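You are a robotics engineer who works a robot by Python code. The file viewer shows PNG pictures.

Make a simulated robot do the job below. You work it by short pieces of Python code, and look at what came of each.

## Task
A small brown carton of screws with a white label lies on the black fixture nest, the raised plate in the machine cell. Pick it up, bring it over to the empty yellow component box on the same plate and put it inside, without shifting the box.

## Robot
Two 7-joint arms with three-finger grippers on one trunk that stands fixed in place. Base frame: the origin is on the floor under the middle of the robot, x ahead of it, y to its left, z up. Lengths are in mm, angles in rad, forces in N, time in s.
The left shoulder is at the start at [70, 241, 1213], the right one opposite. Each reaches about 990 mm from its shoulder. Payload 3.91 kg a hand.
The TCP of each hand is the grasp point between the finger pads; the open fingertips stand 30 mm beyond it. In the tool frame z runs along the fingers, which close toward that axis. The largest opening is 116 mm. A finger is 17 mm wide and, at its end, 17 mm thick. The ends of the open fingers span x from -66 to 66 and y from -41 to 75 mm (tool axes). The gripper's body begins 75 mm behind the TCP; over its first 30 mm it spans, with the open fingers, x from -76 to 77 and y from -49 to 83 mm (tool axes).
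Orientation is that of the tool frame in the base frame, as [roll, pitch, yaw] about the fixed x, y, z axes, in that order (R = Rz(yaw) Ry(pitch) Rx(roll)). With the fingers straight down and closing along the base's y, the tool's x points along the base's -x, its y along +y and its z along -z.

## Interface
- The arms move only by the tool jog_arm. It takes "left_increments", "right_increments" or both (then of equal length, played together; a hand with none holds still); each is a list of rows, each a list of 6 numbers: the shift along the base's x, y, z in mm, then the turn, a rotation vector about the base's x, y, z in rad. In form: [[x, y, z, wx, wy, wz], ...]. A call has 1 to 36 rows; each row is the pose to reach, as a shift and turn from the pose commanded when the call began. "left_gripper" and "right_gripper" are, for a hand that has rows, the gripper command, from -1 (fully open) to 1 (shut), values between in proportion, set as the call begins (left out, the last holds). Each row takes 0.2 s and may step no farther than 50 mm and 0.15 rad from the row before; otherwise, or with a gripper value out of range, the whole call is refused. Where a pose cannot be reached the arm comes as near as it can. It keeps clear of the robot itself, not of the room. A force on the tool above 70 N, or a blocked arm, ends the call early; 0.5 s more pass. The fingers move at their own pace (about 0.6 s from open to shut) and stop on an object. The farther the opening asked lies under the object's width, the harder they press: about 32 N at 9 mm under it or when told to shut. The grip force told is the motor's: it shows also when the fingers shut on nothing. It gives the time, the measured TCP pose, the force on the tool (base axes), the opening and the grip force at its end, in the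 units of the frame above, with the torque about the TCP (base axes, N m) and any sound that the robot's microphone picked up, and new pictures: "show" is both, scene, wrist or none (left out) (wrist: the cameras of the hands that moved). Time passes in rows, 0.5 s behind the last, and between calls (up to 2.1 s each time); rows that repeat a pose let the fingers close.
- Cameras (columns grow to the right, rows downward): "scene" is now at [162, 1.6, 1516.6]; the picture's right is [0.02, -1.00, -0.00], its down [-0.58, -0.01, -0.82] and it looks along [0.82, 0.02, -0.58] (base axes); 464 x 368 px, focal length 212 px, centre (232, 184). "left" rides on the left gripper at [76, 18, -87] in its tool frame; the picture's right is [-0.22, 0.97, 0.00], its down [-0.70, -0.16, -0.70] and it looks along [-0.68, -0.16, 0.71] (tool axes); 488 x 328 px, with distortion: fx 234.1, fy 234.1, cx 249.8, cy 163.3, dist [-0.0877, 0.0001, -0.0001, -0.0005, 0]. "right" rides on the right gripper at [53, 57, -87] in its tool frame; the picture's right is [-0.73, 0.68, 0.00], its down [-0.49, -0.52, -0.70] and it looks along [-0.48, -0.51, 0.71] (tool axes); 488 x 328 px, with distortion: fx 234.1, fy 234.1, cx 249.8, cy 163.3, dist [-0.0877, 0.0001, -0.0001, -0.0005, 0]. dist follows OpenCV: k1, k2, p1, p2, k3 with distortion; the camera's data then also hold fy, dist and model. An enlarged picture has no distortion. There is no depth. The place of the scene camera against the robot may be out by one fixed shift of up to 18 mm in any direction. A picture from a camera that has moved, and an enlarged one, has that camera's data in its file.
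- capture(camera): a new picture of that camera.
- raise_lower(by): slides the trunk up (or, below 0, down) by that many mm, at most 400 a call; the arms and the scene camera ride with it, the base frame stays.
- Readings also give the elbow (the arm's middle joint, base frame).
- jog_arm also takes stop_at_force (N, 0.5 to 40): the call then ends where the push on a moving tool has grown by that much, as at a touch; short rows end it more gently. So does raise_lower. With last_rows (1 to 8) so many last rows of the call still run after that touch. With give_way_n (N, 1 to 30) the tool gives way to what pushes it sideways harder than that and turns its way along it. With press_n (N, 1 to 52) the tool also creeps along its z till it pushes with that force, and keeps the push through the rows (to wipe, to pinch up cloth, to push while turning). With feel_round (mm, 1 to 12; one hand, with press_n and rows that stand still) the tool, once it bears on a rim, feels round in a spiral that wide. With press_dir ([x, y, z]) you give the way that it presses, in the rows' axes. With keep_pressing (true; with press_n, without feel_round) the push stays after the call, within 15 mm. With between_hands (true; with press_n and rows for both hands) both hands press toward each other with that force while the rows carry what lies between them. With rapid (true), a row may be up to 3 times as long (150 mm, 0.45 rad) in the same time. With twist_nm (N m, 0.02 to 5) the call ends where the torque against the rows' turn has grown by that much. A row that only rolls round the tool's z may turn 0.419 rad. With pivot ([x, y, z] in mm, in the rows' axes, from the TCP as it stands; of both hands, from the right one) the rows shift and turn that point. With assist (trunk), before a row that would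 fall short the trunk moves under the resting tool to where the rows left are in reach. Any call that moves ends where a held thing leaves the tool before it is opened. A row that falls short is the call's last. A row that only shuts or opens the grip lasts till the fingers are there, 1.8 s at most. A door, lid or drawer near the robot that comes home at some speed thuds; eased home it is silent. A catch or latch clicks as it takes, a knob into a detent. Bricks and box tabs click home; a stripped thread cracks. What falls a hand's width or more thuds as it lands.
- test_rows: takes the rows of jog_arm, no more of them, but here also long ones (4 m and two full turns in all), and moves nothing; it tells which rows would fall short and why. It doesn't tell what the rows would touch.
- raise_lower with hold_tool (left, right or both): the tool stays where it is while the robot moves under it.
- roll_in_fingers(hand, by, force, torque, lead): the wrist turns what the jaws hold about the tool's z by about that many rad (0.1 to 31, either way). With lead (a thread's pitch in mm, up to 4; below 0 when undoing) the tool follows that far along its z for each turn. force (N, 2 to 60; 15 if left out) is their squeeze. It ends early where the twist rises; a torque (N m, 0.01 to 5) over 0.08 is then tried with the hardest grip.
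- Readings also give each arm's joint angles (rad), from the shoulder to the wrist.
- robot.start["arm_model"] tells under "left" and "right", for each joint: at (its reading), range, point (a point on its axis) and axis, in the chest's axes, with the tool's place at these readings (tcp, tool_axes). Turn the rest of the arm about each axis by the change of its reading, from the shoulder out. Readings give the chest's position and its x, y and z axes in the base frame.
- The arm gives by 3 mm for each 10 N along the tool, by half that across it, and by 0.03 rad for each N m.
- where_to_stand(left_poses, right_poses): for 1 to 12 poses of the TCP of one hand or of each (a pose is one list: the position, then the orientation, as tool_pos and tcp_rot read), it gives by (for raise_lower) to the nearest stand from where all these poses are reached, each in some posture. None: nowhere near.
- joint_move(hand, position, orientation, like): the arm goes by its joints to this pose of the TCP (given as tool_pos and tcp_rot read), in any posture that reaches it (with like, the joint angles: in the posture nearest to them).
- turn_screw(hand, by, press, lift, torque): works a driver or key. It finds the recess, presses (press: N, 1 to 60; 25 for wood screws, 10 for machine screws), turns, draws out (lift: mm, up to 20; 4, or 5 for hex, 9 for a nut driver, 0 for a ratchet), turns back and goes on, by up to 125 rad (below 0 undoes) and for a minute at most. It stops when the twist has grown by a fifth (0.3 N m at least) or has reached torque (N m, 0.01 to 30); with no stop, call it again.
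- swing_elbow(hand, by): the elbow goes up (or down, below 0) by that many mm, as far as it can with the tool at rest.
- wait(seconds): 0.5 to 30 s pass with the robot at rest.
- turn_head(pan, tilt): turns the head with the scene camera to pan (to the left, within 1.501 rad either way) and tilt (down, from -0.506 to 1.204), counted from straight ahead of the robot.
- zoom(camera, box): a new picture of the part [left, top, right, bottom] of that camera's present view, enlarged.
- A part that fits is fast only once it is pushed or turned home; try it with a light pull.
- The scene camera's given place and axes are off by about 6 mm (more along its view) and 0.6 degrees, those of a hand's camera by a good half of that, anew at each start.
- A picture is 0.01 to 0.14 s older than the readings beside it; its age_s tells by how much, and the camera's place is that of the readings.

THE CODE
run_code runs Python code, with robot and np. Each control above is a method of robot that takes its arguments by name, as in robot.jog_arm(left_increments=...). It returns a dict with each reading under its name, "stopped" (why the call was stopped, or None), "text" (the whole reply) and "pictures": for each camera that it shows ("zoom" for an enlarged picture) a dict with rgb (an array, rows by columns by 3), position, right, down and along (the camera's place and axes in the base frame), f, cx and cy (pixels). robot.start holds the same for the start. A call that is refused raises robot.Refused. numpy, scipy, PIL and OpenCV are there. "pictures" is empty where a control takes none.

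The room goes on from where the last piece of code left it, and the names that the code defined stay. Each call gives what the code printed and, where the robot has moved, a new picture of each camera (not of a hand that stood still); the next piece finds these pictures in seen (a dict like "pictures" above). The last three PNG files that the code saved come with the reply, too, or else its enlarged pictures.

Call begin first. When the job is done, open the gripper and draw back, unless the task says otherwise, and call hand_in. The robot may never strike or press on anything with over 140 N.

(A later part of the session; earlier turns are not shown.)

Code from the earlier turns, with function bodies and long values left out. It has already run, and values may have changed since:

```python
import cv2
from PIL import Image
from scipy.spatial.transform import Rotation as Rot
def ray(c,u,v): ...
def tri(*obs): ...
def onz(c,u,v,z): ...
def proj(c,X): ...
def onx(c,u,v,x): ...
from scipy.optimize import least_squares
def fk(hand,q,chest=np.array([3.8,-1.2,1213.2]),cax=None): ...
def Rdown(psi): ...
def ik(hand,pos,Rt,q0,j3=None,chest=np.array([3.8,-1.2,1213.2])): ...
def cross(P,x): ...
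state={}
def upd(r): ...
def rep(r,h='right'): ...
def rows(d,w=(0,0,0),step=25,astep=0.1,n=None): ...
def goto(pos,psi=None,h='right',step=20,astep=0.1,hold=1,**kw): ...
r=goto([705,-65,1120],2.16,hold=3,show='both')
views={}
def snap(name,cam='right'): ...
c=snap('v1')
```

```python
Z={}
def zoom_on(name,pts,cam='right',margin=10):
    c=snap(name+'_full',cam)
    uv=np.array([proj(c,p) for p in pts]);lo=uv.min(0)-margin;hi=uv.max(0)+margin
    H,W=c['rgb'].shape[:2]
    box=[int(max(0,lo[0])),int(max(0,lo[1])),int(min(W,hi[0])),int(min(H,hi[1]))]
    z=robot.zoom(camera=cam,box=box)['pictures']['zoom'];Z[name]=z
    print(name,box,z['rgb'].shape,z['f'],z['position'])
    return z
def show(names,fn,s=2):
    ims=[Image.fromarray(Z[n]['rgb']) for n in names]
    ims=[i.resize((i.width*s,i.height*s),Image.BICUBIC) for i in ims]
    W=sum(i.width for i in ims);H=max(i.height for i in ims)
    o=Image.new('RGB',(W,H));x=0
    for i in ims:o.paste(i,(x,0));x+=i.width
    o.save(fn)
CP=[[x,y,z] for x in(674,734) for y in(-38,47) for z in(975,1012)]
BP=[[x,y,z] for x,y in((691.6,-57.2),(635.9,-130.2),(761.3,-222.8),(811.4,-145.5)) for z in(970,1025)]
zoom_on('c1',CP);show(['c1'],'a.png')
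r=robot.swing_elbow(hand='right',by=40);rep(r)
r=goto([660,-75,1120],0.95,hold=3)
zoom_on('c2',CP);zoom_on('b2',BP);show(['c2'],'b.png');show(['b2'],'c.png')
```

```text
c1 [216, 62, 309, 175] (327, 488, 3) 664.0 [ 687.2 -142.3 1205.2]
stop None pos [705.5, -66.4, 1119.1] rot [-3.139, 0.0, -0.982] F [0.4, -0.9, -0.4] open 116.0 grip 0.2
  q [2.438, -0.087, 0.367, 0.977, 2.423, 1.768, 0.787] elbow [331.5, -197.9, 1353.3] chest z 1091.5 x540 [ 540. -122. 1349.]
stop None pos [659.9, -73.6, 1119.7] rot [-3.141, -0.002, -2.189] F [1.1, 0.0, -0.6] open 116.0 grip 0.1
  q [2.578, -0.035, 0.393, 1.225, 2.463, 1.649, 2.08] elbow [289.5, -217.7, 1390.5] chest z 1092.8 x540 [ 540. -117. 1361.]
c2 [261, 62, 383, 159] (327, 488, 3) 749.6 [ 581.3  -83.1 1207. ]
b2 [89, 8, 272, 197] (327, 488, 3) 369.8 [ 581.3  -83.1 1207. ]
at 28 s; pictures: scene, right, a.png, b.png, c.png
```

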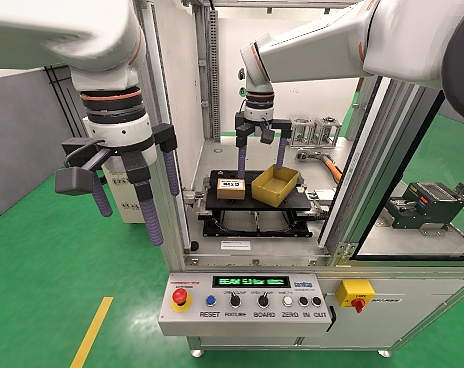

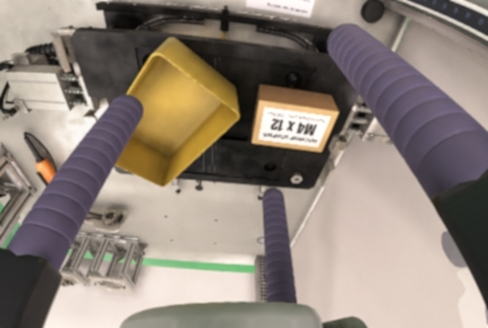

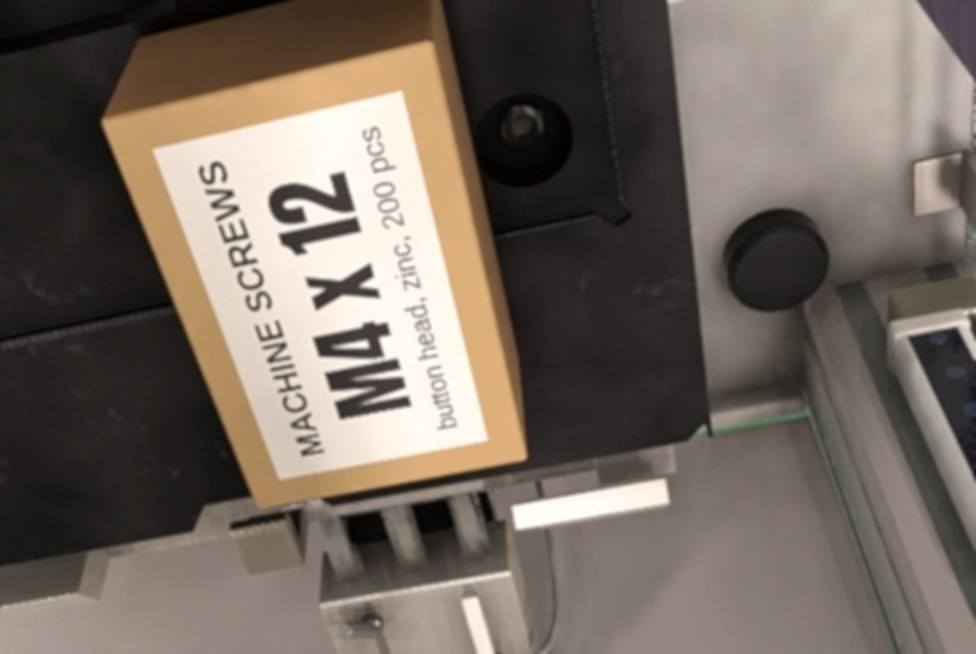

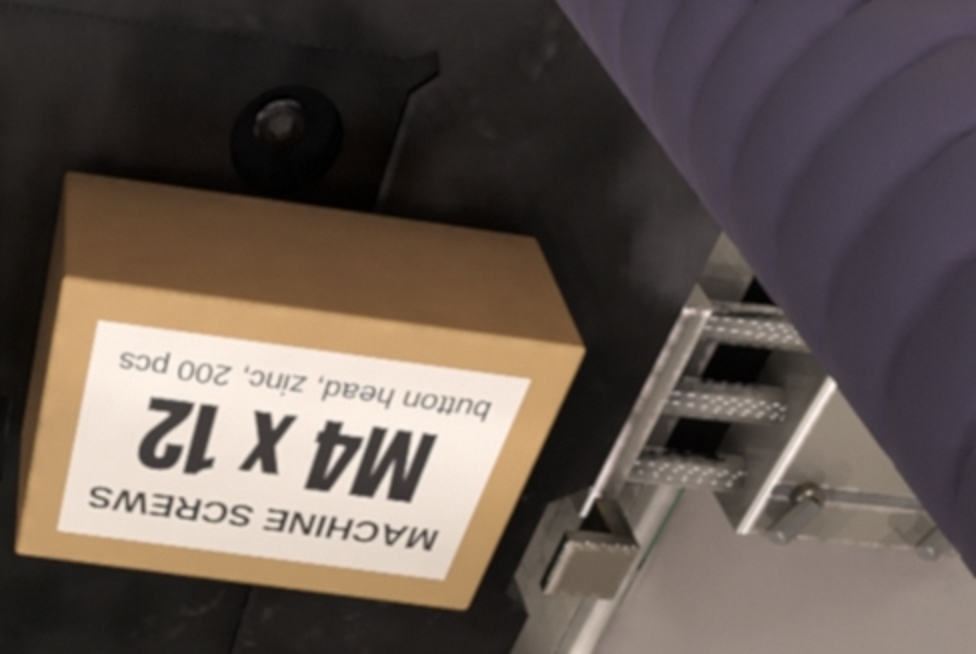

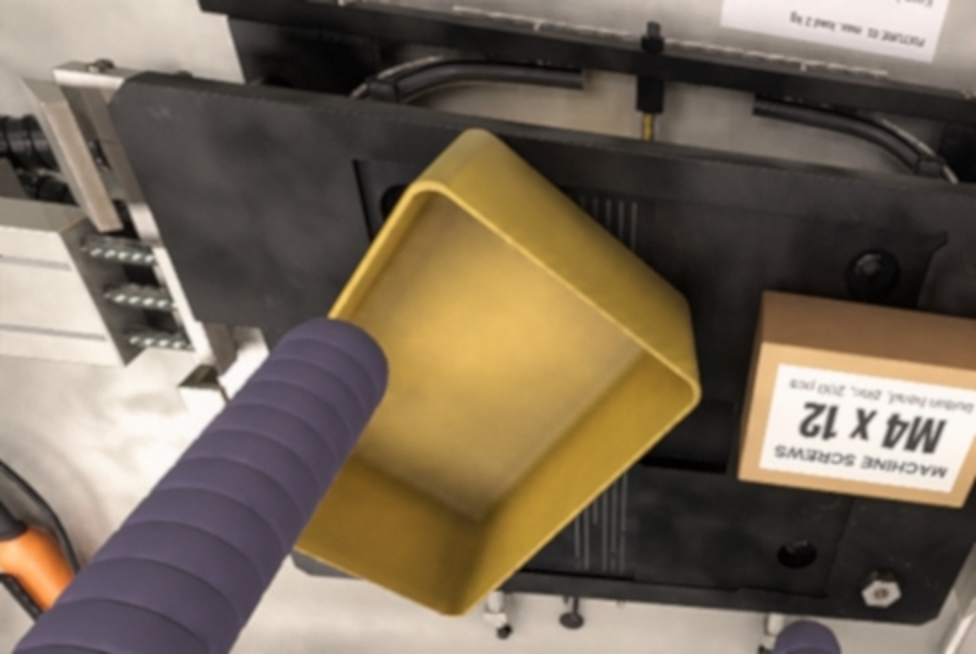

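```python
r=goto([660,-125,1120],0.85,hold=3)
zoom_on('b3',BP);show(['b3'],'a.png')
r=goto([720,-90,1120],2.4,hold=0)
r=goto([745,-100,1120],3.9,hold=3)
zoom_on('b4',BP);show(['b4'],'b.png')
r=goto([735,-20,1120],3.9,hold=3)
zoom_on('c5',CP);show(['c5'],'c.png')
```

```text
stop None pos [661.4, -127.3, 1120.6] rot [3.136, 0.004, -2.292] F [-0.6, -0.4, -0.4] open 116.0 grip 0.1
  q [2.606, 0.038, 0.34, 1.274, 2.452, 1.634, 2.119] elbow [285.6, -245.3, 1395.8] chest z 1092.8 x540 [ 540. -163. 1364.]
b3 [148, 13, 334, 202] (327, 488, 3) 384.9 [ 583.  -128.9 1208.2]
stop None pos [715.1, -89.9, 1118.8] rot [-3.138, -0.003, -0.736] F [0.1, 0.0, -1.1] open 116.0 grip 0.1
  q [2.363, 0.051, 0.583, 0.956, 2.133, 1.826, 0.597] elbow [352.2, -244.3, 1337.8] chest z 1093.0 x540 [ 540. -160. 1343.]
stop None pos [747.6, -98.6, 1121.4] rot [-3.137, 0.007, 0.754] F [0.5, 0.2, 0.5] open 116.0 grip 0.1
  q [2.222, 0.03, 0.675, 0.709, 1.937, 2.011, -1.026] elbow [379.6, -231.4, 1294.5] chest z 1091.3 x540 [ 540. -172. 1319.]
b4 [201, 0, 417, 176] (327, 488, 3) 388.8 [ 825.7 -103.3 1207.8]
stop None pos [733.2, -19.7, 1119.0] rot [3.14, 0.002, 0.754] F [0.0, -0.5, 0.6] open 116.0 grip 0.1
  q [2.204, -0.082, 0.726, 0.66, 1.943, 2.019, -0.934] elbow [382.3, -189.1, 1288.2] chest z 1091.3 x540 [ 540. -111. 1315.]
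c5 [160, 41, 280, 140] (327, 488, 3) 737.5 [ 811.3  -26.2 1205. ]
at 38 s; pictures: scene, right, a.png, b.png, c.png
```

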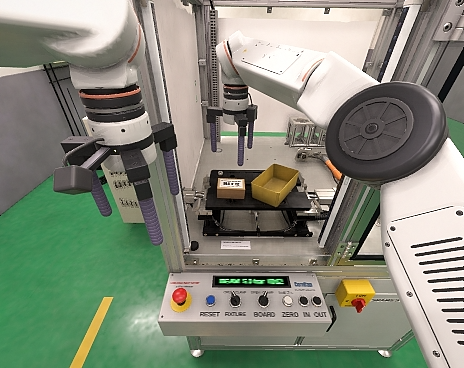

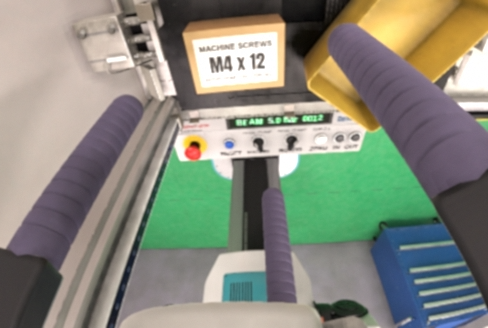

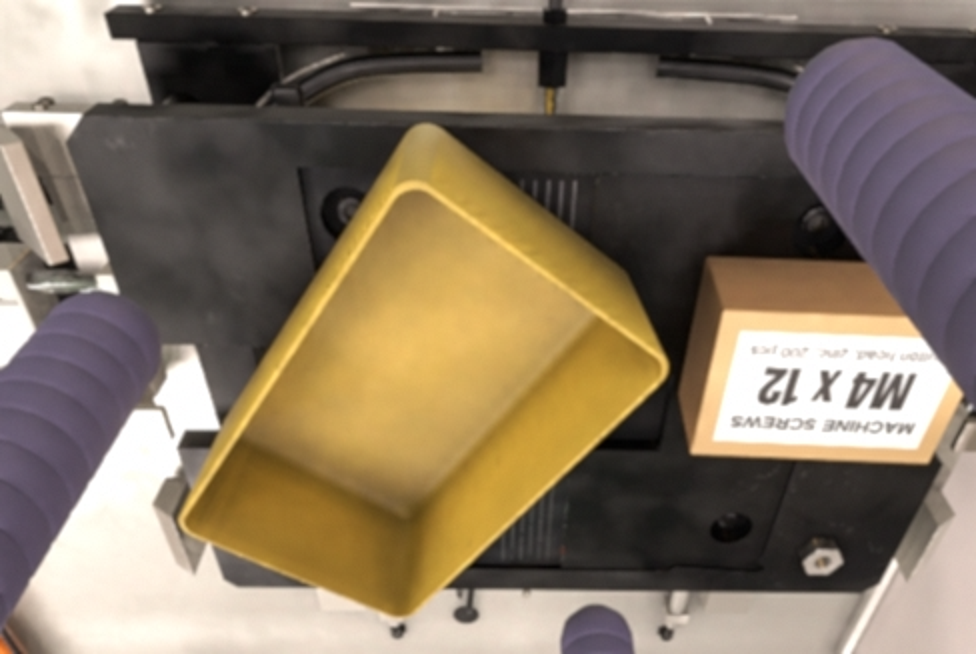

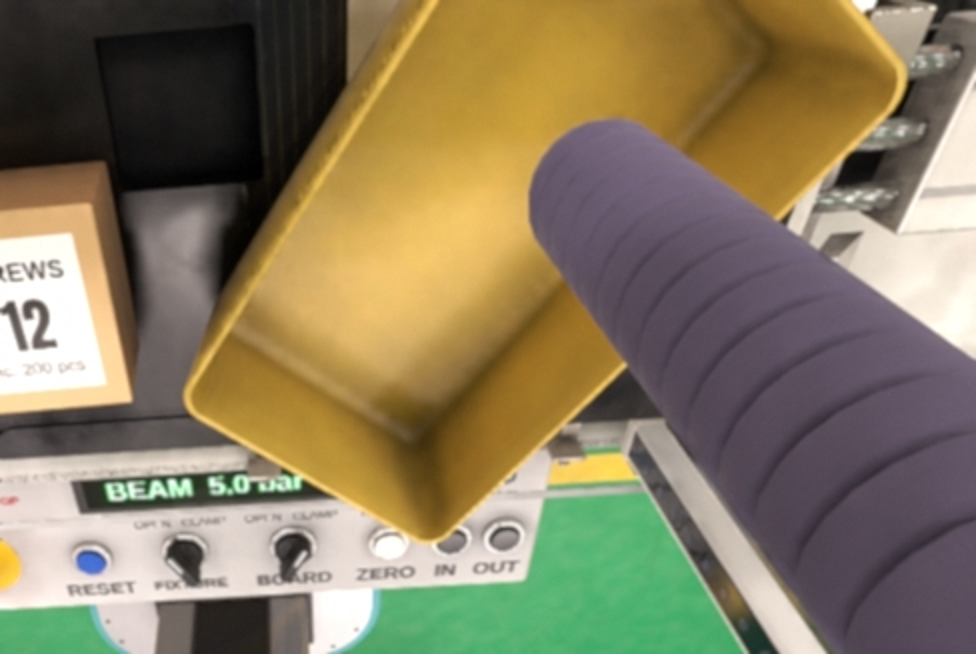

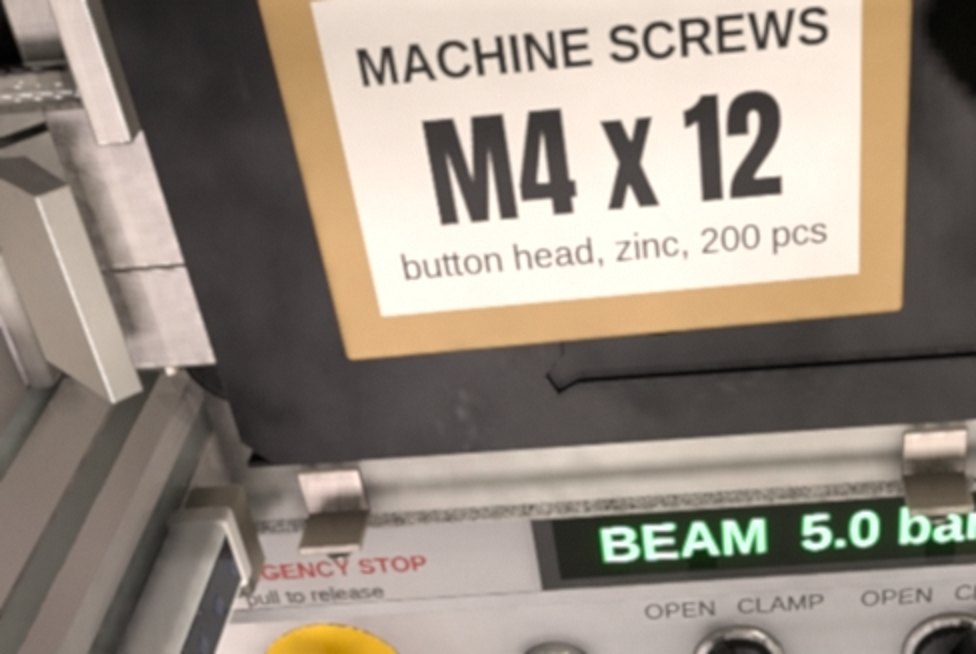

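```python
obs={
'cFR':{'c1':(103,121),'c2':(16,553),'b2':(738,478),'b3':(691,454),'b4':(92,203)},
'cNR':{'c1':(432,39),'c2':(63,275),'b2':(759,342),'b3':(724,309),'b4':(132,402),'c5':(902,310)},
'cNL':{'c1':(526,459),'c2':(585,348),'c5':(347,360)},
'cFL':{'c1':(258,507),'c2':(468,609),'b2':(961,507),'b3':(930,464)},
'lFR':{'c1':(153,150),'c2':(57,530),'b2':(759,467),'b3':(713,441),'b4':(72,233)},
'lNR':{'c1':(402,91),'c2':(98,320),'b2':(779,364),'b3':(740,330),'b4':(106,385),'c5':(859,273)},
'lNL':{'c1':(488,441),'c2':(531,379),'c5':(382,317)},
'lFL':{'c1':(278,479),'c2':(444,580),'b2':(950,492),'b3':(917,448),'c5':(312,2)},
'cNRb':{'c2':(67,172),'b2':(764,291),'b3':(707,257)},
'cFRb':{'c1':(137,40),'b3':(679,393),'b4':(106,161)},
'bN':{'b2':(425,186),'b3':(412,186),'b4':(430,540)},
'bL':{'b2':(697,393),'b3':(666,368),'b4':(188,402)},
'bR':{'b3':(182,523),'b4':(903,77)},
'bF':{'b2':(455,612),'b3':(402,614)},
}
for k,o in obs.items():
    print(k,*tri(*[(Z[n],u/2,v/2) for n,(u,v) in o.items()]))
```

```text
cFR [760.92 -56.76 987.12] [2.7, 0.7, 1.2, 2.2, 1.8]
cNR [702.87 -56.35 985.86] [2.6, 1.3, 2.2, 2.6, 2.2, 3.0]
cNL [703.45  32.74 989.25] [1.6, 2.2, 1.8]
cFL [763.32  32.75 986.91] [2.0, 0.6, 0.6, 1.1]
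lFR [754.2  -49.93 987.61] [2.7, 0.9, 1.1, 2.3, 1.9]
lNR [709.74 -49.32 986.63] [2.5, 1.3, 1.4, 3.0, 2.1, 2.9]
lNL [710.21  25.77 989.7 ] [1.6, 2.2, 1.7]
lFL [754.92  25.01 988.94] [2.4, 0.7, 0.8, 2.3, 2.5]
cNRb [707.38 -54.7  937.81] [0.0, 0.1, 0.1]
cFRb [761.21 -54.85 949.58] [2.5, 3.2, 1.6]
bN [ 657.38 -150.97 1009.96] [0.9, 1.5, 2.4]
bL [ 711.69  -77.17 1006.1 ] [0.3, 1.7, 2.0]
bR [ 779.28 -242.24 1007.15] [1.7, 1.7]
bF [ 840.25 -170.18  999.3 ] [0.0, 0.0]
at 38 s; pictures: none, as the robot has not moved
```

```python
def corr(c,m):
    A=np.array([c['right'],c['down'],c['along']]).T
    U,_,Vt=np.linalg.svd(A);A=U@Vt
    A2=A@Rot.from_rotvec(m[3:6]).as_matrix()
    d=dict(c);d['position']=np.array(c['position'])+A@m[:3];d['right'],d['down'],d['along']=A2.T
    return d
def ba(obs):
    names=list(obs);vs=sorted({n for o in obs.values() for n in o})
    X0=np.array([tri(*[(Z[n],u/2,v/2) for n,(u,v) in obs[k].items()])[0] for k in names])
    def f(p):
        m=p[:6];X=p[6:6+3*len(names)].reshape(-1,3);pv=p[6+3*len(names):].reshape(-1,6)
        cams={n:corr(corr(Z[n],m),pv[i]) for i,n in enumerate(vs)}
        e=[]
        for i,k in enumerate(names):
            s=2.0 if k[0]=='b' else 0.7
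            for n,(u,v) in obs[k].items():e+=list((proj(cams[n],X[i])-np.array([u/2,v/2]))/s)
        e+=list(m[:3]/3)+list(m[3:]/0.006)+list((pv[:,:3]/0.4).ravel())+list((pv[:,3:]/0.0015).ravel())
        for grp in([i for i,k in enumerate(names) if k[0] in 'cl' and k[-1]!='b'],[i for i,k in enumerate(names) if k[0]=='b'],[i for i,k in enumerate(names) if k[-1]=='b']):
            zz=X[grp,2];e+=list((zz-zz.mean())/0.4)
        return np.array(e)
    s=least_squares(f,np.r_[np.zeros(6),X0.ravel(),np.zeros(6*len(vs))],x_scale='jac')
    cov=np.linalg.inv(s.jac.T@s.jac)
    print('cost',s.cost,len(s.fun),'mount',s.x[:3],s.x[3:6]*57.3,'sd',np.sqrt(np.diag(cov))[:3],np.sqrt(np.diag(cov))[3:6]*57.3)
    X=s.x[6:6+3*len(names)].reshape(-1,3)
    for i,k in enumerate(names):print(k,X[i],np.sqrt(np.diag(cov))[6+3*i:9+3*i])
    return s.x[:6],dict(zip(names,X))
M,X=ba(obs)
for a,b in(('cFR','cNR'),('cFL','cNL'),('cFR','cFL'),('cNR','cNL'),('bN','bL'),('bR','bF'),('bN','bR'),('bL','bF')):
    d=X[b]-X[a];print(a,b,np.linalg.norm(d).round(1),np.degrees(np.arctan2(d[1],d[0])).round(1))
def ortho(c,z,x0,x1,y0,y1,s=5):
    xs=np.arange(x1,x0,-1/s);ys=np.arange(y1,y0,-1/s)
    G=np.stack(np.broadcast_arrays(xs[:,None],ys[None,:],z),-1)-c['position']
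    a=G@c['along'];x=G@c['right']/a;y=G@c['down']/a
    if c.get('dist') is not None:
        r2=x*x+y*y;k=1+c['dist'][0]*r2;x=x*k;y=y*k
    return cv2.remap(c['rgb'],(c['cx']+c['f']*x-0.5).astype('f4'),(c['cy']+c['f']*y-0.5).astype('f4'),cv2.INTER_CUBIC)
```

```text
cost 46.82035527157321 162 mount [ 2.79 -0.49 -0.67] [ 0.55 -0.21 -0.04] sd [0.88 2.22 2.27] [0.19 0.22 0.21]
cFR [761.28 -55.68 980.82] [0.55 0.42 3.43]
cNR [702.14 -55.93 980.2 ] [0.29 0.28 3.41]
cNL [702.03  34.39 982.15] [0.54 0.76 3.42]
cFL [762.32  35.08 981.52] [0.78 0.85 3.44]
lFR [754.48 -48.7  981.09] [0.52 0.41 3.42]
lNR [709.16 -48.78 980.77] [0.31 0.3  3.41]
lNL [708.95  27.29 982.42] [0.52 0.71 3.42]
lFL [754.75  27.16 982.42] [0.65 0.75 3.43]
cNRb [702.3  -54.16 940.48] [0.54 0.38 3.72]
cFRb [761.93 -53.97 940.46] [0.59 0.49 3.68]
bN [ 657.11 -152.   1002.36] [0.88 0.93 3.45]
bL [ 711.5   -76.34 1002.11] [0.87 0.76 3.45]
bR [ 781.12 -245.01 1002.25] [1.21 1.61 3.46]
bF [ 831.55 -167.26 1002.23] [2.53 1.58 3.47]
cFR cNR 59.1 -179.8
cFL cNL 60.3 -179.4
cFR cFL 90.8 89.3
cNR cNL 90.3 90.1
bN bL 93.2 54.3
bR bF 92.7 57.0
bN bR 155.0 -36.9
bL bF 150.6 -37.1
at 38 s; pictures: none, as the robot has not moved
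```

```python
def ortho2(c,z,ctr,ang,hl,hw,s=5):
    a=np.arange(hl,-hl,-1/s);b=np.arange(hw,-hw,-1/s)
    u=np.array([np.cos(ang),np.sin(ang),0]);v=np.array([-np.sin(ang),np.cos(ang),0])
    G=np.array([ctr[0],ctr[1],z])+a[:,None,None]*u+b[None,:,None]*v-c['position']
    d=G@c['along'];x=G@c['right']/d;y=G@c['down']/d
    if c.get('dist') is not None:
        r2=x*x+y*y;k=1+c['dist'][0]*r2;x=x*k;y=y*k
    im=cv2.remap(c['rgb'],(c['cx']+c['f']*x-0.5).astype('f4'),(c['cy']+c['f']*y-0.5).astype('f4'),cv2.INTER_CUBIC)
    im=np.ascontiguousarray(im)
    for t in range(-100,101,10):
        i=int(round((hl-t)*s));j=int(round((hw-t)*s))
        if 0<=i<im.shape[0]:
            im[i,::6]=(0,255,255) if t%50==0 else (0,90,255);cv2.putText(im,str(t),(0,i),0,0.35,(255,0,0))
        if 0<=j<im.shape[1]:
            im[::6,j]=(0,255,255) if t%50==0 else (0,90,255);cv2.putText(im,str(t),(j,10),0,0.35,(255,0,0))
    return im
BC=np.array([745.5,-160.]);BA=np.radians(-36.5)
ims=[ortho2(corr(Z[n],M),1002.2,BC,BA,95,62,5) for n in('b2','b3','b4')]
Image.fromarray(np.hstack(ims)).save('a.png')
```

```text
at 38 s; pictures: a.png
```

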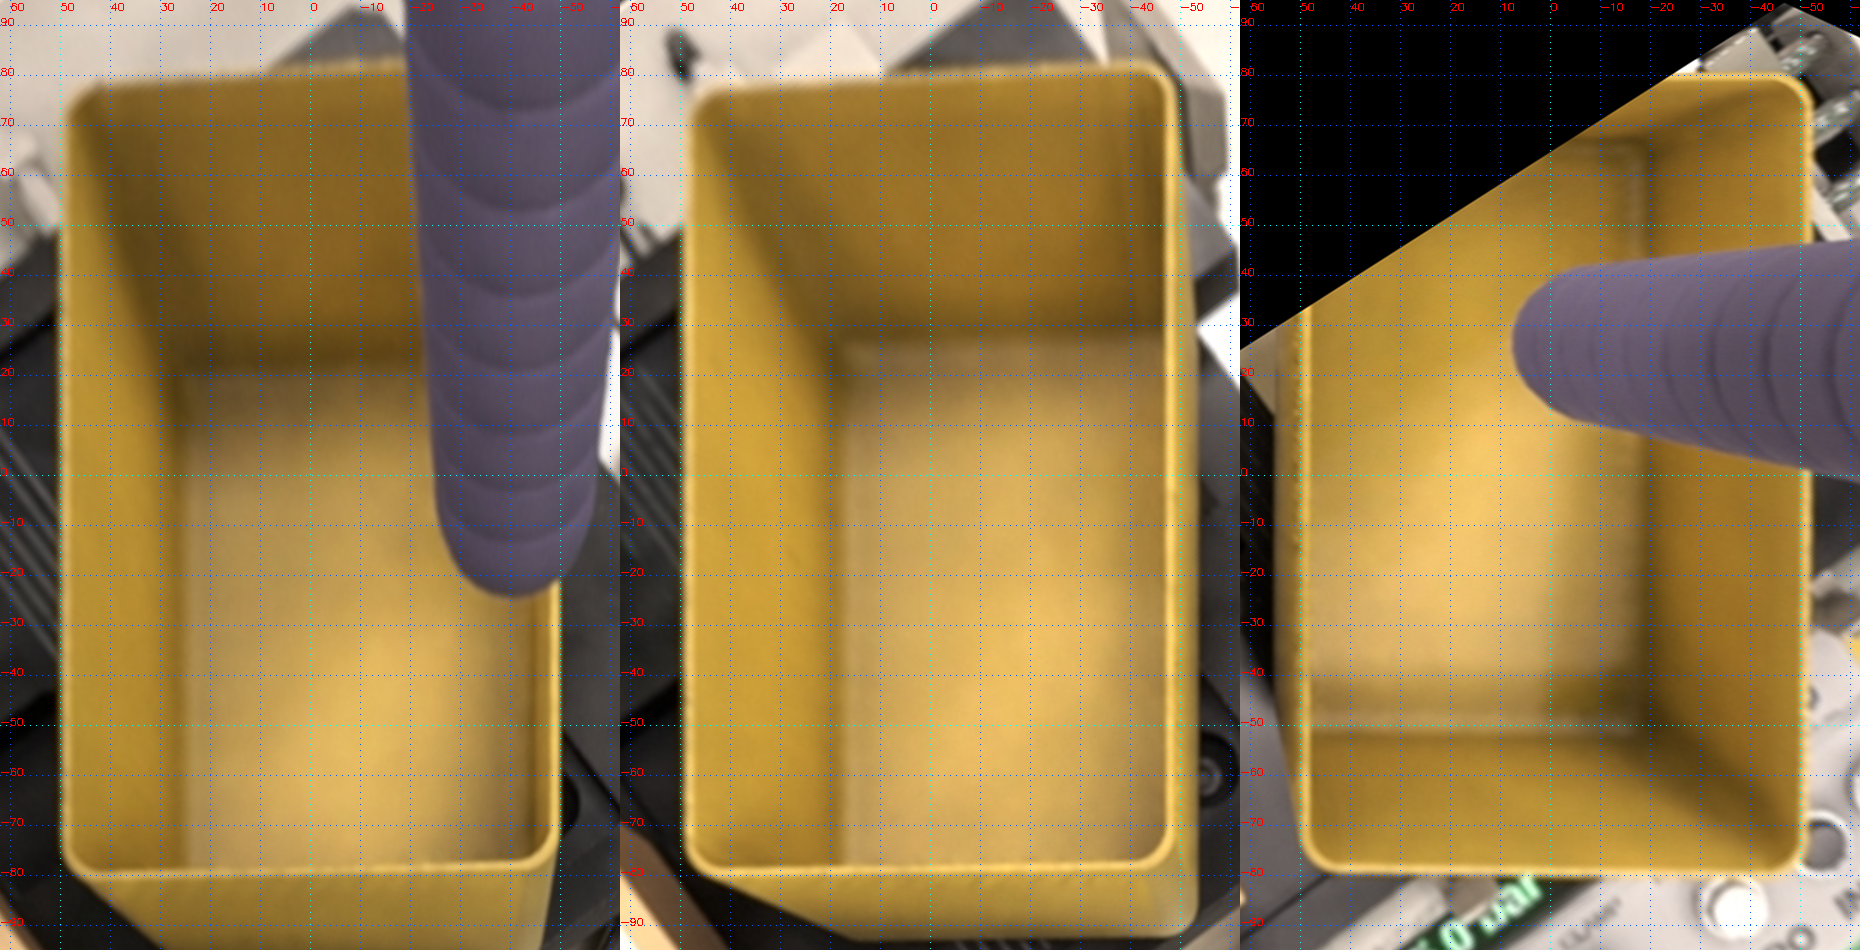

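```python
q=np.array(state['right_joint angles'])
for cz in (1092,1150,1200):
  for name,pos,psi in (('pick',[765,-10.5,981],0.52),('lift',[763,-10.5,1075],0.52),('above',[764,-135,1075],1.45),('place',[764,-135,983],1.45)):
    for j3 in (0.3,0.7,1.2):
        ch=np.array([3.8,-1.2,cz])
        qq,e=ik('right',np.array(pos),Rdown(psi),np.array([2.2,0,j3,0.8,2.2,1.8,1.8]),j3,ch)
        P,T=fk('right',qq,ch)
        print(cz,name,j3,round(e,1),qq,'elbow',P[3].round(),'x540',cross(P,540).round())
```

```text
1092 pick 0.3 0.0 [ 2.07 -0.23  0.3   0.65  2.47  1.69  2.48] elbow [ 400. -147. 1236.] x540 [ 540.  -95. 1225.]
1092 pick 0.7 0.0 [ 2.   -0.11  0.7   0.65  2.01  1.76  2.57] elbow [ 413. -181. 1222.] x540 [ 540. -119. 1216.]
1092 pick 1.2 0.0 [ 1.86 -0.01  1.2   0.65  1.41  1.93  2.6 ] elbow [ 428. -209. 1186.] x540 [ 540. -143. 1193.]
1092 lift 0.3 0.0 [ 2.05 -0.26  0.3   0.37  2.3   2.06  2.28] elbow [ 400. -138. 1229.] x540 [ 540.  -89. 1256.]
1092 lift 0.7 0.0 [ 2.01 -0.19  0.7   0.37  1.87  2.1   2.32] elbow [ 406. -151. 1223.] x540 [ 540.  -98. 1252.]
1092 lift 1.2 0.0 [ 1.93 -0.14  1.2   0.37  1.31  2.2   2.33] elbow [ 414. -162. 1210.] x540 [ 540. -107. 1242.]
1092 above 0.3 0.0 [ 2.23 -0.04  0.3   0.74  2.36  1.82  1.35] elbow [ 382. -218. 1294.] x540 [ 540. -183. 1296.]
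1092 above 0.7 0.0 [2.15 0.1  0.7  0.74 1.91 1.9  1.45] elbow [ 393. -258. 1275.] x540 [ 540. -209. 1285.]
1092 above 1.2 0.0 [2.   0.21 1.2  0.74 1.33 2.1  1.46] elbow [ 410. -289. 1234.] x540 [ 540. -232. 1258.]
1092 place 0.3 0.0 [ 2.19 -0.02  0.3   0.91  2.44  1.55  1.49] elbow [ 390. -225. 1281.] x540 [ 540. -189. 1251.]
1092 place 0.7 0.0 [2.09 0.15 0.7  0.91 1.96 1.66 1.62] elbow [ 403. -278. 1254.] x540 [ 540. -223. 1237.]
1092 place 1.2 0.0 [1.9  0.29 1.2  0.91 1.38 1.89 1.64] elbow [ 418. -317. 1199.] x540 [ 540. -253. 1202.]
1150 pick 0.3 0.0 [ 2.02 -0.23  0.3   0.72  2.51  1.55  2.55] elbow [ 406. -149. 1279.] x540 [ 540.  -97. 1252.]
1150 pick 0.7 0.0 [ 1.95 -0.09  0.7   0.72  2.03  1.63  2.66] elbow [ 421. -188. 1262.] x540 [ 540. -126. 1242.]
1150 pick 1.2 0.0 [1.79 0.02 1.2  0.72 1.42 1.82 2.69] elbow [ 435. -220. 1219.] x540 [ 540. -153. 1215.]
1150 lift 0.3 0.0 [ 2.09 -0.24  0.3   0.6   2.44  1.79  2.43] elbow [ 396. -146. 1302.] x540 [ 540.  -93. 1301.]
1150 lift 0.7 0.0 [ 2.03 -0.12  0.7   0.6   1.99  1.85  2.52] elbow [ 408. -175. 1289.] x540 [ 540. -114. 1293.]
1150 lift 1.2 0.0 [ 1.9  -0.03  1.2   0.6   1.4   2.01  2.54] elbow [ 423. -200. 1258.] x540 [ 540. -135. 1273.]
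1150 above 0.3 0.0 [ 2.21 -0.02  0.3   0.86  2.42  1.64  1.45] elbow [ 386. -223. 1346.] x540 [ 540. -187. 1327.]
1150 above 0.7 0.0 [2.12 0.14 0.7  0.86 1.95 1.74 1.56] elbow [ 398. -272. 1322.] x540 [ 540. -219. 1314.]
1150 above 1.2 0.0 [1.94 0.27 1.2  0.86 1.37 1.96 1.59] elbow [ 415. -309. 1271.] x540 [ 540. -247. 1282.]
1150 place 0.3 0.0 [ 2.13 -0.01  0.3   0.96  2.47  1.42  1.56] elbow [ 401. -227. 1320.] x540 [ 540. -192. 1277.]
1150 place 0.7 0.0 [2.03 0.17 0.7  0.96 1.97 1.54 1.69] elbow [ 412. -284. 1291.] x540 [ 540. -229. 1261.]
1150 place 1.2 0.0 [1.83 0.31 1.2  0.96 1.38 1.79 1.72] elbow [ 423. -326. 1231.] x540 [ 540. -260. 1223.]
1200 pick 0.3 0.0 [ 1.96 -0.23  0.3   0.74  2.52  1.45  2.6 ] elbow [ 414. -149. 1308.] x540 [ 540.  -99. 1271.]
1200 pick 0.7 0.0 [ 1.88 -0.08  0.7   0.74  2.03  1.54  2.71] elbow [ 427. -190. 1289.] x540 [ 540. -130. 1261.]
1200 pick 1.2 0.0 [1.72 0.03 1.2  0.74 1.41 1.73 2.74] elbow [ 439. -223. 1244.] x540 [ 540. -157. 1232.]
1200 lift 0.3 0.0 [ 2.07 -0.23  0.3   0.69  2.49  1.64  2.5 ] elbow [ 399. -148. 1345.] x540 [ 540.  -95. 1328.]
1200 lift 0.7 0.0 [ 2.   -0.1   0.7   0.69  2.02  1.71  2.61] elbow [ 414. -185. 1329.] x540 [ 540. -122. 1319.]
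1200 lift 1.2 0.0 [1.85 0.01 1.2  0.69 1.42 1.9  2.64] elbow [ 430. -215. 1290.] x540 [ 540. -148. 1293.]
1200 above 0.3 0.0 [ 2.17 -0.02  0.3   0.93  2.45  1.51  1.51] elbow [ 393. -226. 1384.] x540 [ 540. -190. 1351.]
1200 above 0.7 0.0 [2.08 0.16 0.7  0.93 1.97 1.63 1.64] elbow [ 405. -280. 1357.] x540 [ 540. -225. 1336.]
1200 above 1.2 0.0 [1.88 0.29 1.2  0.93 1.38 1.86 1.67] elbow [ 419. -320. 1300.] x540 [ 540. -255. 1300.]
1200 place 0.3 0.0 [ 2.06 -0.01  0.3   0.98  2.48  1.33  1.6 ] elbow [ 411. -228. 1348.] x540 [ 540. -194. 1297.]
1200 place 0.7 0.0 [1.96 0.17 0.7  0.98 1.97 1.45 1.75] elbow [ 420. -285. 1318.] x540 [ 540. -233. 1280.]
1200 place 1.2 0.0 [1.76 0.32 1.2  0.98 1.38 1.7  1.77] elbow [ 427. -328. 1256.] x540 [ 540. -263. 1240.]
at 38 s; pictures: none, as the robot has not moved
```

```python
CP=[[x,y,z] for x in(702,762) for y in(-56,35) for z in(941,982)]
BP=[[X[k][0],X[k][1],z] for k in('bN','bL','bR','bF') for z in(941,1004)]
r=goto([730,-30,1075],3.0,hold=3)
r=robot.raise_lower(by=60);rep(r)
r=robot.swing_elbow(hand='right',by=40);rep(r)
r=goto([720,-40,1080],1.6,hold=0)
r=goto([700,-30,1080],0.52,hold=3)
zoom_on('c6',CP);show(['c6'],'a.png')
r=goto([690,-130,1080],1.0,hold=3)
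zoom_on('b7',BP);show(['b7'],'b.png')
r=goto([690,-100,1080],-0.0,hold=3)
zoom_on('b8',BP);show(['b8'],'c.png')
```

```text
stop None pos [731.6, -30.0, 1075.7] rot [-3.139, -0.005, -0.138] F [0.1, 0.7, 0.9] open 116.0 grip 0.1
  q [2.232, -0.033, 0.674, 0.843, 2.072, 1.817, 0.079] elbow [374.5, -205.9, 1298.9] chest z 1091.3 x540 [ 540. -123. 1300.]
stop None pos [731.8, -30.0, 1134.5] rot [-3.139, -0.003, -0.138] F [0.9, -1.0, -1.0] open 116.0 grip 0.0
  q [2.236, -0.038, 0.654, 0.845, 2.094, 1.806, 0.075] elbow [376.3, -206.9, 1362.6] chest z 1152.5 x540 [ 540. -125. 1361.]
stop None pos [731.1, -29.9, 1134.7] rot [-3.141, -0.005, -0.138] F [-0.4, 0.1, 0.5] open 116.0 grip 0.1
  q [2.258, -0.07, 0.574, 0.845, 2.19, 1.785, 0.052] elbow [373.9, -198.4, 1364.0] chest z 1152.9 x540 [ 540. -117. 1364.]
stop None pos [720.7, -40.4, 1079.6] rot [3.138, 0.0, -1.543] F [-0.6, -0.5, -0.3] open 116.0 grip 0.1
  q [2.307, -0.094, 0.428, 1.028, 2.417, 1.562, 1.513] elbow [360.0, -191.7, 1379.0] chest z 1151.4 x540 [ 540. -114. 1342.]
stop None pos [700.1, -29.9, 1080.1] rot [-3.137, 0.003, -2.62] F [0.1, -0.1, -0.9] open 116.0 grip 0.2
  q [2.374, -0.119, 0.401, 1.127, 2.499, 1.496, 2.621] elbow [343.9, -185.5, 1395.0] chest z 1152.7 x540 [ 540.  -97. 1347.]
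c6 [209, 25, 346, 147] (327, 488, 3) 592.4 [ 626.3   -6.4 1165.4]
stop None pos [691.1, -130.6, 1081.4] rot [-3.141, -0.004, -2.142] F [0.6, -0.1, -0.2] open 116.0 grip 0.2
  q [2.435, 0.089, 0.403, 1.299, 2.377, 1.445, 2.114] elbow [334.9, -260.9, 1415.0] chest z 1152.5 x540 [ 540. -183. 1352.]
b7 [108, 2, 320, 205] (327, 488, 3) 348.2 [ 613.7 -143.9 1168. ]
stop None pos [688.6, -99.6, 1080.3] rot [3.138, -0.004, -3.142] F [0.0, -0.1, 0.5] open 116.0 grip 0.1
  q [2.471, -0.091, 0.239, 1.279, 2.66, 1.407, 3.011] elbow [325.0, -200.3, 1418.3] chest z 1152.3 x540 [ 540. -139. 1353.]
b8 [167, 43, 310, 224] (327, 488, 3) 410.9 [ 635.3  -44.1 1166.5]
at 54 s; pictures: scene, right, left, a.png, b.png, c.png
```

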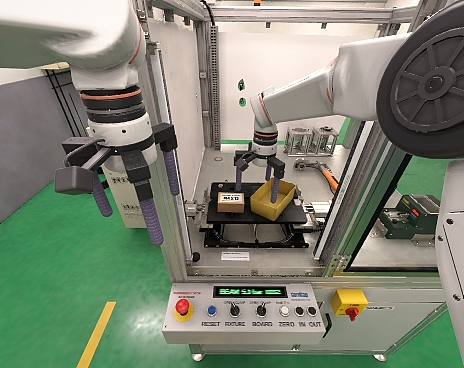

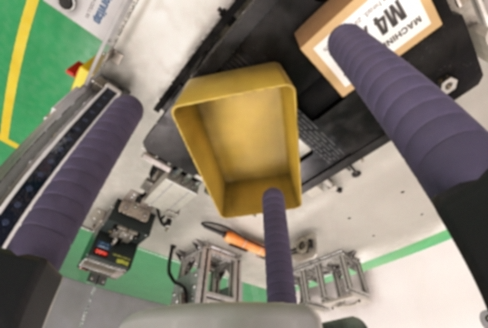

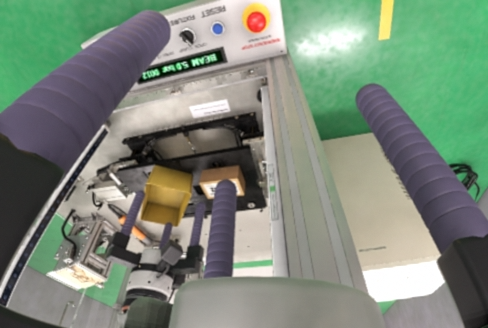

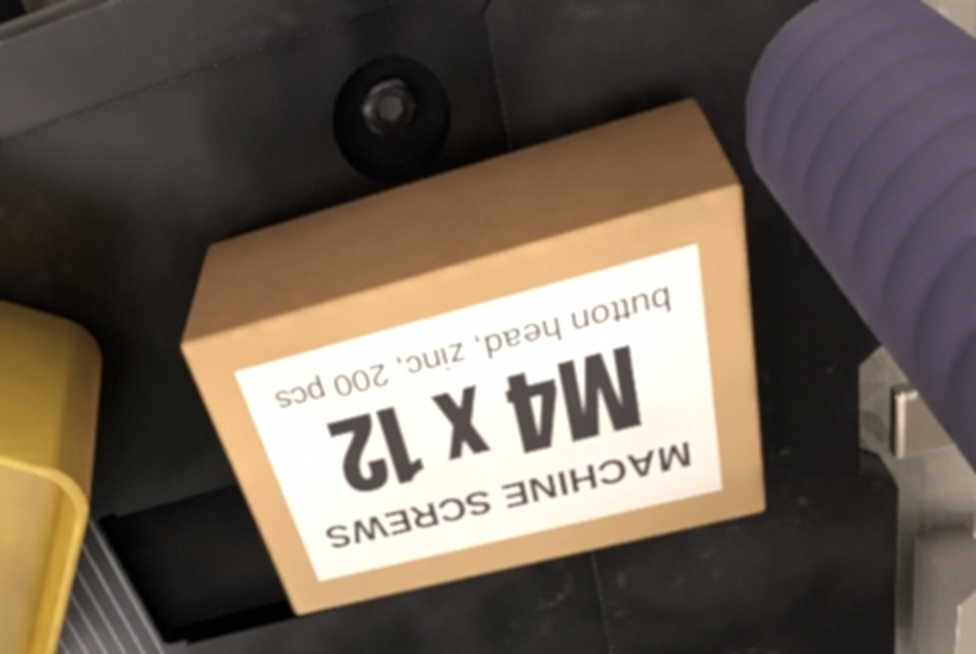

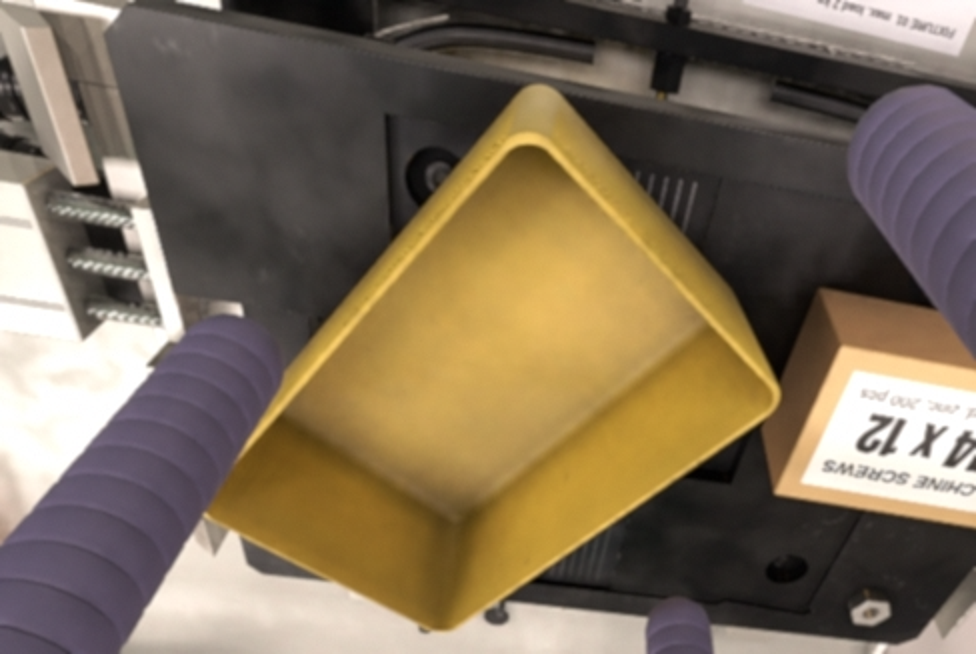

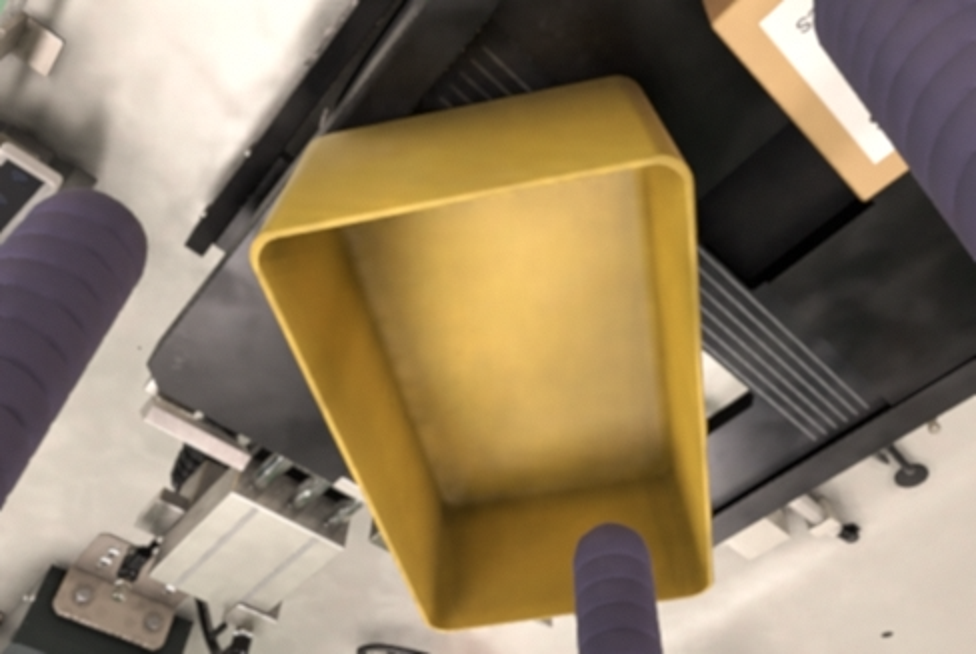

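```python
add={'cFR':{'c6':(297,615),'b7':(774,492),'b8':(866,201)},'cNR':{'c6':(181,347),'b7':(841,344)},'cNL':{'c6':(741,183)},'cFL':{'c6':(765,511)},
'lFR':{'c6':(318,581),'b7':(801,483),'b8':(875,164)},'lNR':{'c6':(234,370),'b7':(855,370),'b8':(759,23)},'lNL':{'c6':(698,244)},'lFL':{'c6':(722,489)},
'cNRb':{'c6':(208,246),'b7':(820,288)},'bN':{'b7':(528,139),'b8':(257,246)},'bL':{'b7':(776,398),'b8':(681,164)},'bR':{'b8':(435,626)},'bF':{'b7':(440,628),'b8':(707,589)}}
for k in add:obs[k].update(add[k])
obs['cNLb']={'c2':(535,237),'c6':(694,98)}
def ba(obs,zs=5.0):
    names=list(obs);vs=sorted({n for o in obs.values() for n in o})
    X0=np.array([tri(*[(Z[n],u/2,v/2) for n,(u,v) in obs[k].items()])[0] for k in names])
    def f(p):
        m=p[:6];X=p[6:6+3*len(names)].reshape(-1,3);pv=p[6+3*len(names):].reshape(-1,6)
        cams={n:corr(corr(Z[n],m),pv[i]) for i,n in enumerate(vs)}
        e=[]
        for i,k in enumerate(names):
            s=2.0 if k[0]=='b' else 0.7
            for n,(u,v) in obs[k].items():e+=list((proj(cams[n],X[i])-np.array([u/2,v/2]))/s)
        e+=list(m[:3]/3)+list(m[3:]/0.006)+list((pv[:,:3]/0.4).ravel())+list((pv[:,3:]/0.0015).ravel())
        return np.array(e)
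    s=least_squares(f,np.r_[np.zeros(6),X0.ravel(),np.zeros(6*len(vs))],x_scale='jac')
    cov=np.linalg.inv(s.jac.T@s.jac)
    print('cost',s.cost,len(s.fun),'mount',s.x[:3],s.x[3:6]*57.3,'sd',np.sqrt(np.diag(cov))[:3],np.sqrt(np.diag(cov))[3:6]*57.3)
    X=s.x[6:6+3*len(names)].reshape(-1,3)
    for i,k in enumerate(names):print(k,X[i],np.sqrt(np.diag(cov))[6+3*i:9+3*i])
    return s.x[:6],dict(zip(names,X))
M,X=ba(obs)
for a,b in(('cFR','cNR'),('cFL','cNL'),('cFR','cFL'),('cNR','cNL'),('bN','bL'),('bR','bF'),('bN','bR'),('bL','bF')):
    d=X[b]-X[a];print(a,b,np.linalg.norm(d).round(1),np.degrees(np.arctan2(d[1],d[0])).round(1))
r=goto([720,-30,1080],0.52,hold=2)
c=snap('f');cc=corr(c,M)
Tt=Rot.from_euler('xyz',state['right_tcp_rot']).as_matrix();pt=np.array(state['right_tool_pos'])
im=cv2.resize(c['rgb'],None,fx=3,fy=3,interpolation=cv2.INTER_CUBIC)
for a in(90,210,330):
    for zt in(21.5,0,-20):
        ctr=pt+Tt@np.array([66.5*np.cos(np.radians(a)),66.5*np.sin(np.radians(a)),zt])
        d=ctr-cc['position'];d/=np.linalg.norm(d);u=np.cross(d,[0,0,1]);u/=np.linalg.norm(u);v=np.cross(d,u)
        for t in np.linspace(0,6.28,30):
            p=proj(cc,ctr+8.5*(np.cos(t)*u+np.sin(t)*v))*3;cv2.circle(im,(int(p[0]),int(p[1])),1,(0,255,0),-1)
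Image.fromarray(im).save('a.png')
```

```text
cost 26.34889591113931 218 mount [ 2.37 -2.51 -2.81] [ 0.18 -0.23  0.2 ] sd [0.73 2.17 2.2 ] [0.16 0.19 0.18]
cFR [762.67 -55.87 978.77] [0.4  0.34 3.2 ]
cNR [702.53 -55.97 978.48] [0.25 0.24 3.18]
cNL [702.63  34.74 982.16] [0.47 0.55 3.2 ]
cFL [762.91  34.76 982.16] [0.68 0.65 3.25]
lFR [755.59 -48.92 979.46] [0.38 0.33 3.2 ]
lNR [709.48 -48.8  979.16] [0.26 0.25 3.19]
lNL [709.62  27.58 982.56] [0.45 0.52 3.2 ]
lFL [755.72  27.36 982.48] [0.51 0.55 3.2 ]
cNRb [702.42 -54.14 939.58] [0.44 0.29 3.32]
cFRb [762.89 -54.2  939.  ] [0.45 0.44 3.38]
bN [ 655.69 -152.66 1003.  ] [0.67 0.71 3.36]
bL [712.29 -76.41 998.68] [0.71 0.54 3.34]
bR [ 781.59 -247.69 1000.79] [1.   1.34 3.45]
bF [ 839.17 -170.97  997.05] [4.07 1.68 4.54]
cNLb [702.93  36.21 942.12] [0.78 0.73 3.6 ]
cFR cNR 60.1 -179.9
cFL cNL 60.3 -180.0
cFR cFL 90.7 89.9
cNR cNL 90.8 89.9
bN bL 95.1 53.4
bR bF 96.0 53.1
bN bR 157.8 -37.0
bL bF 158.2 -36.7
stop None pos [717.8, -31.7, 1077.6] rot [3.141, -0.002, -2.617] F [-0.2, -0.7, -0.6] open 116.0 grip 0.1
  q [2.311, -0.126, 0.4, 1.025, 2.468, 1.553, 2.581] elbow [359.2, -180.4, 1374.9] chest z 1151.6 x540 [ 540. -104. 1340.]
at 55 s; pictures: scene, right, a.png
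```

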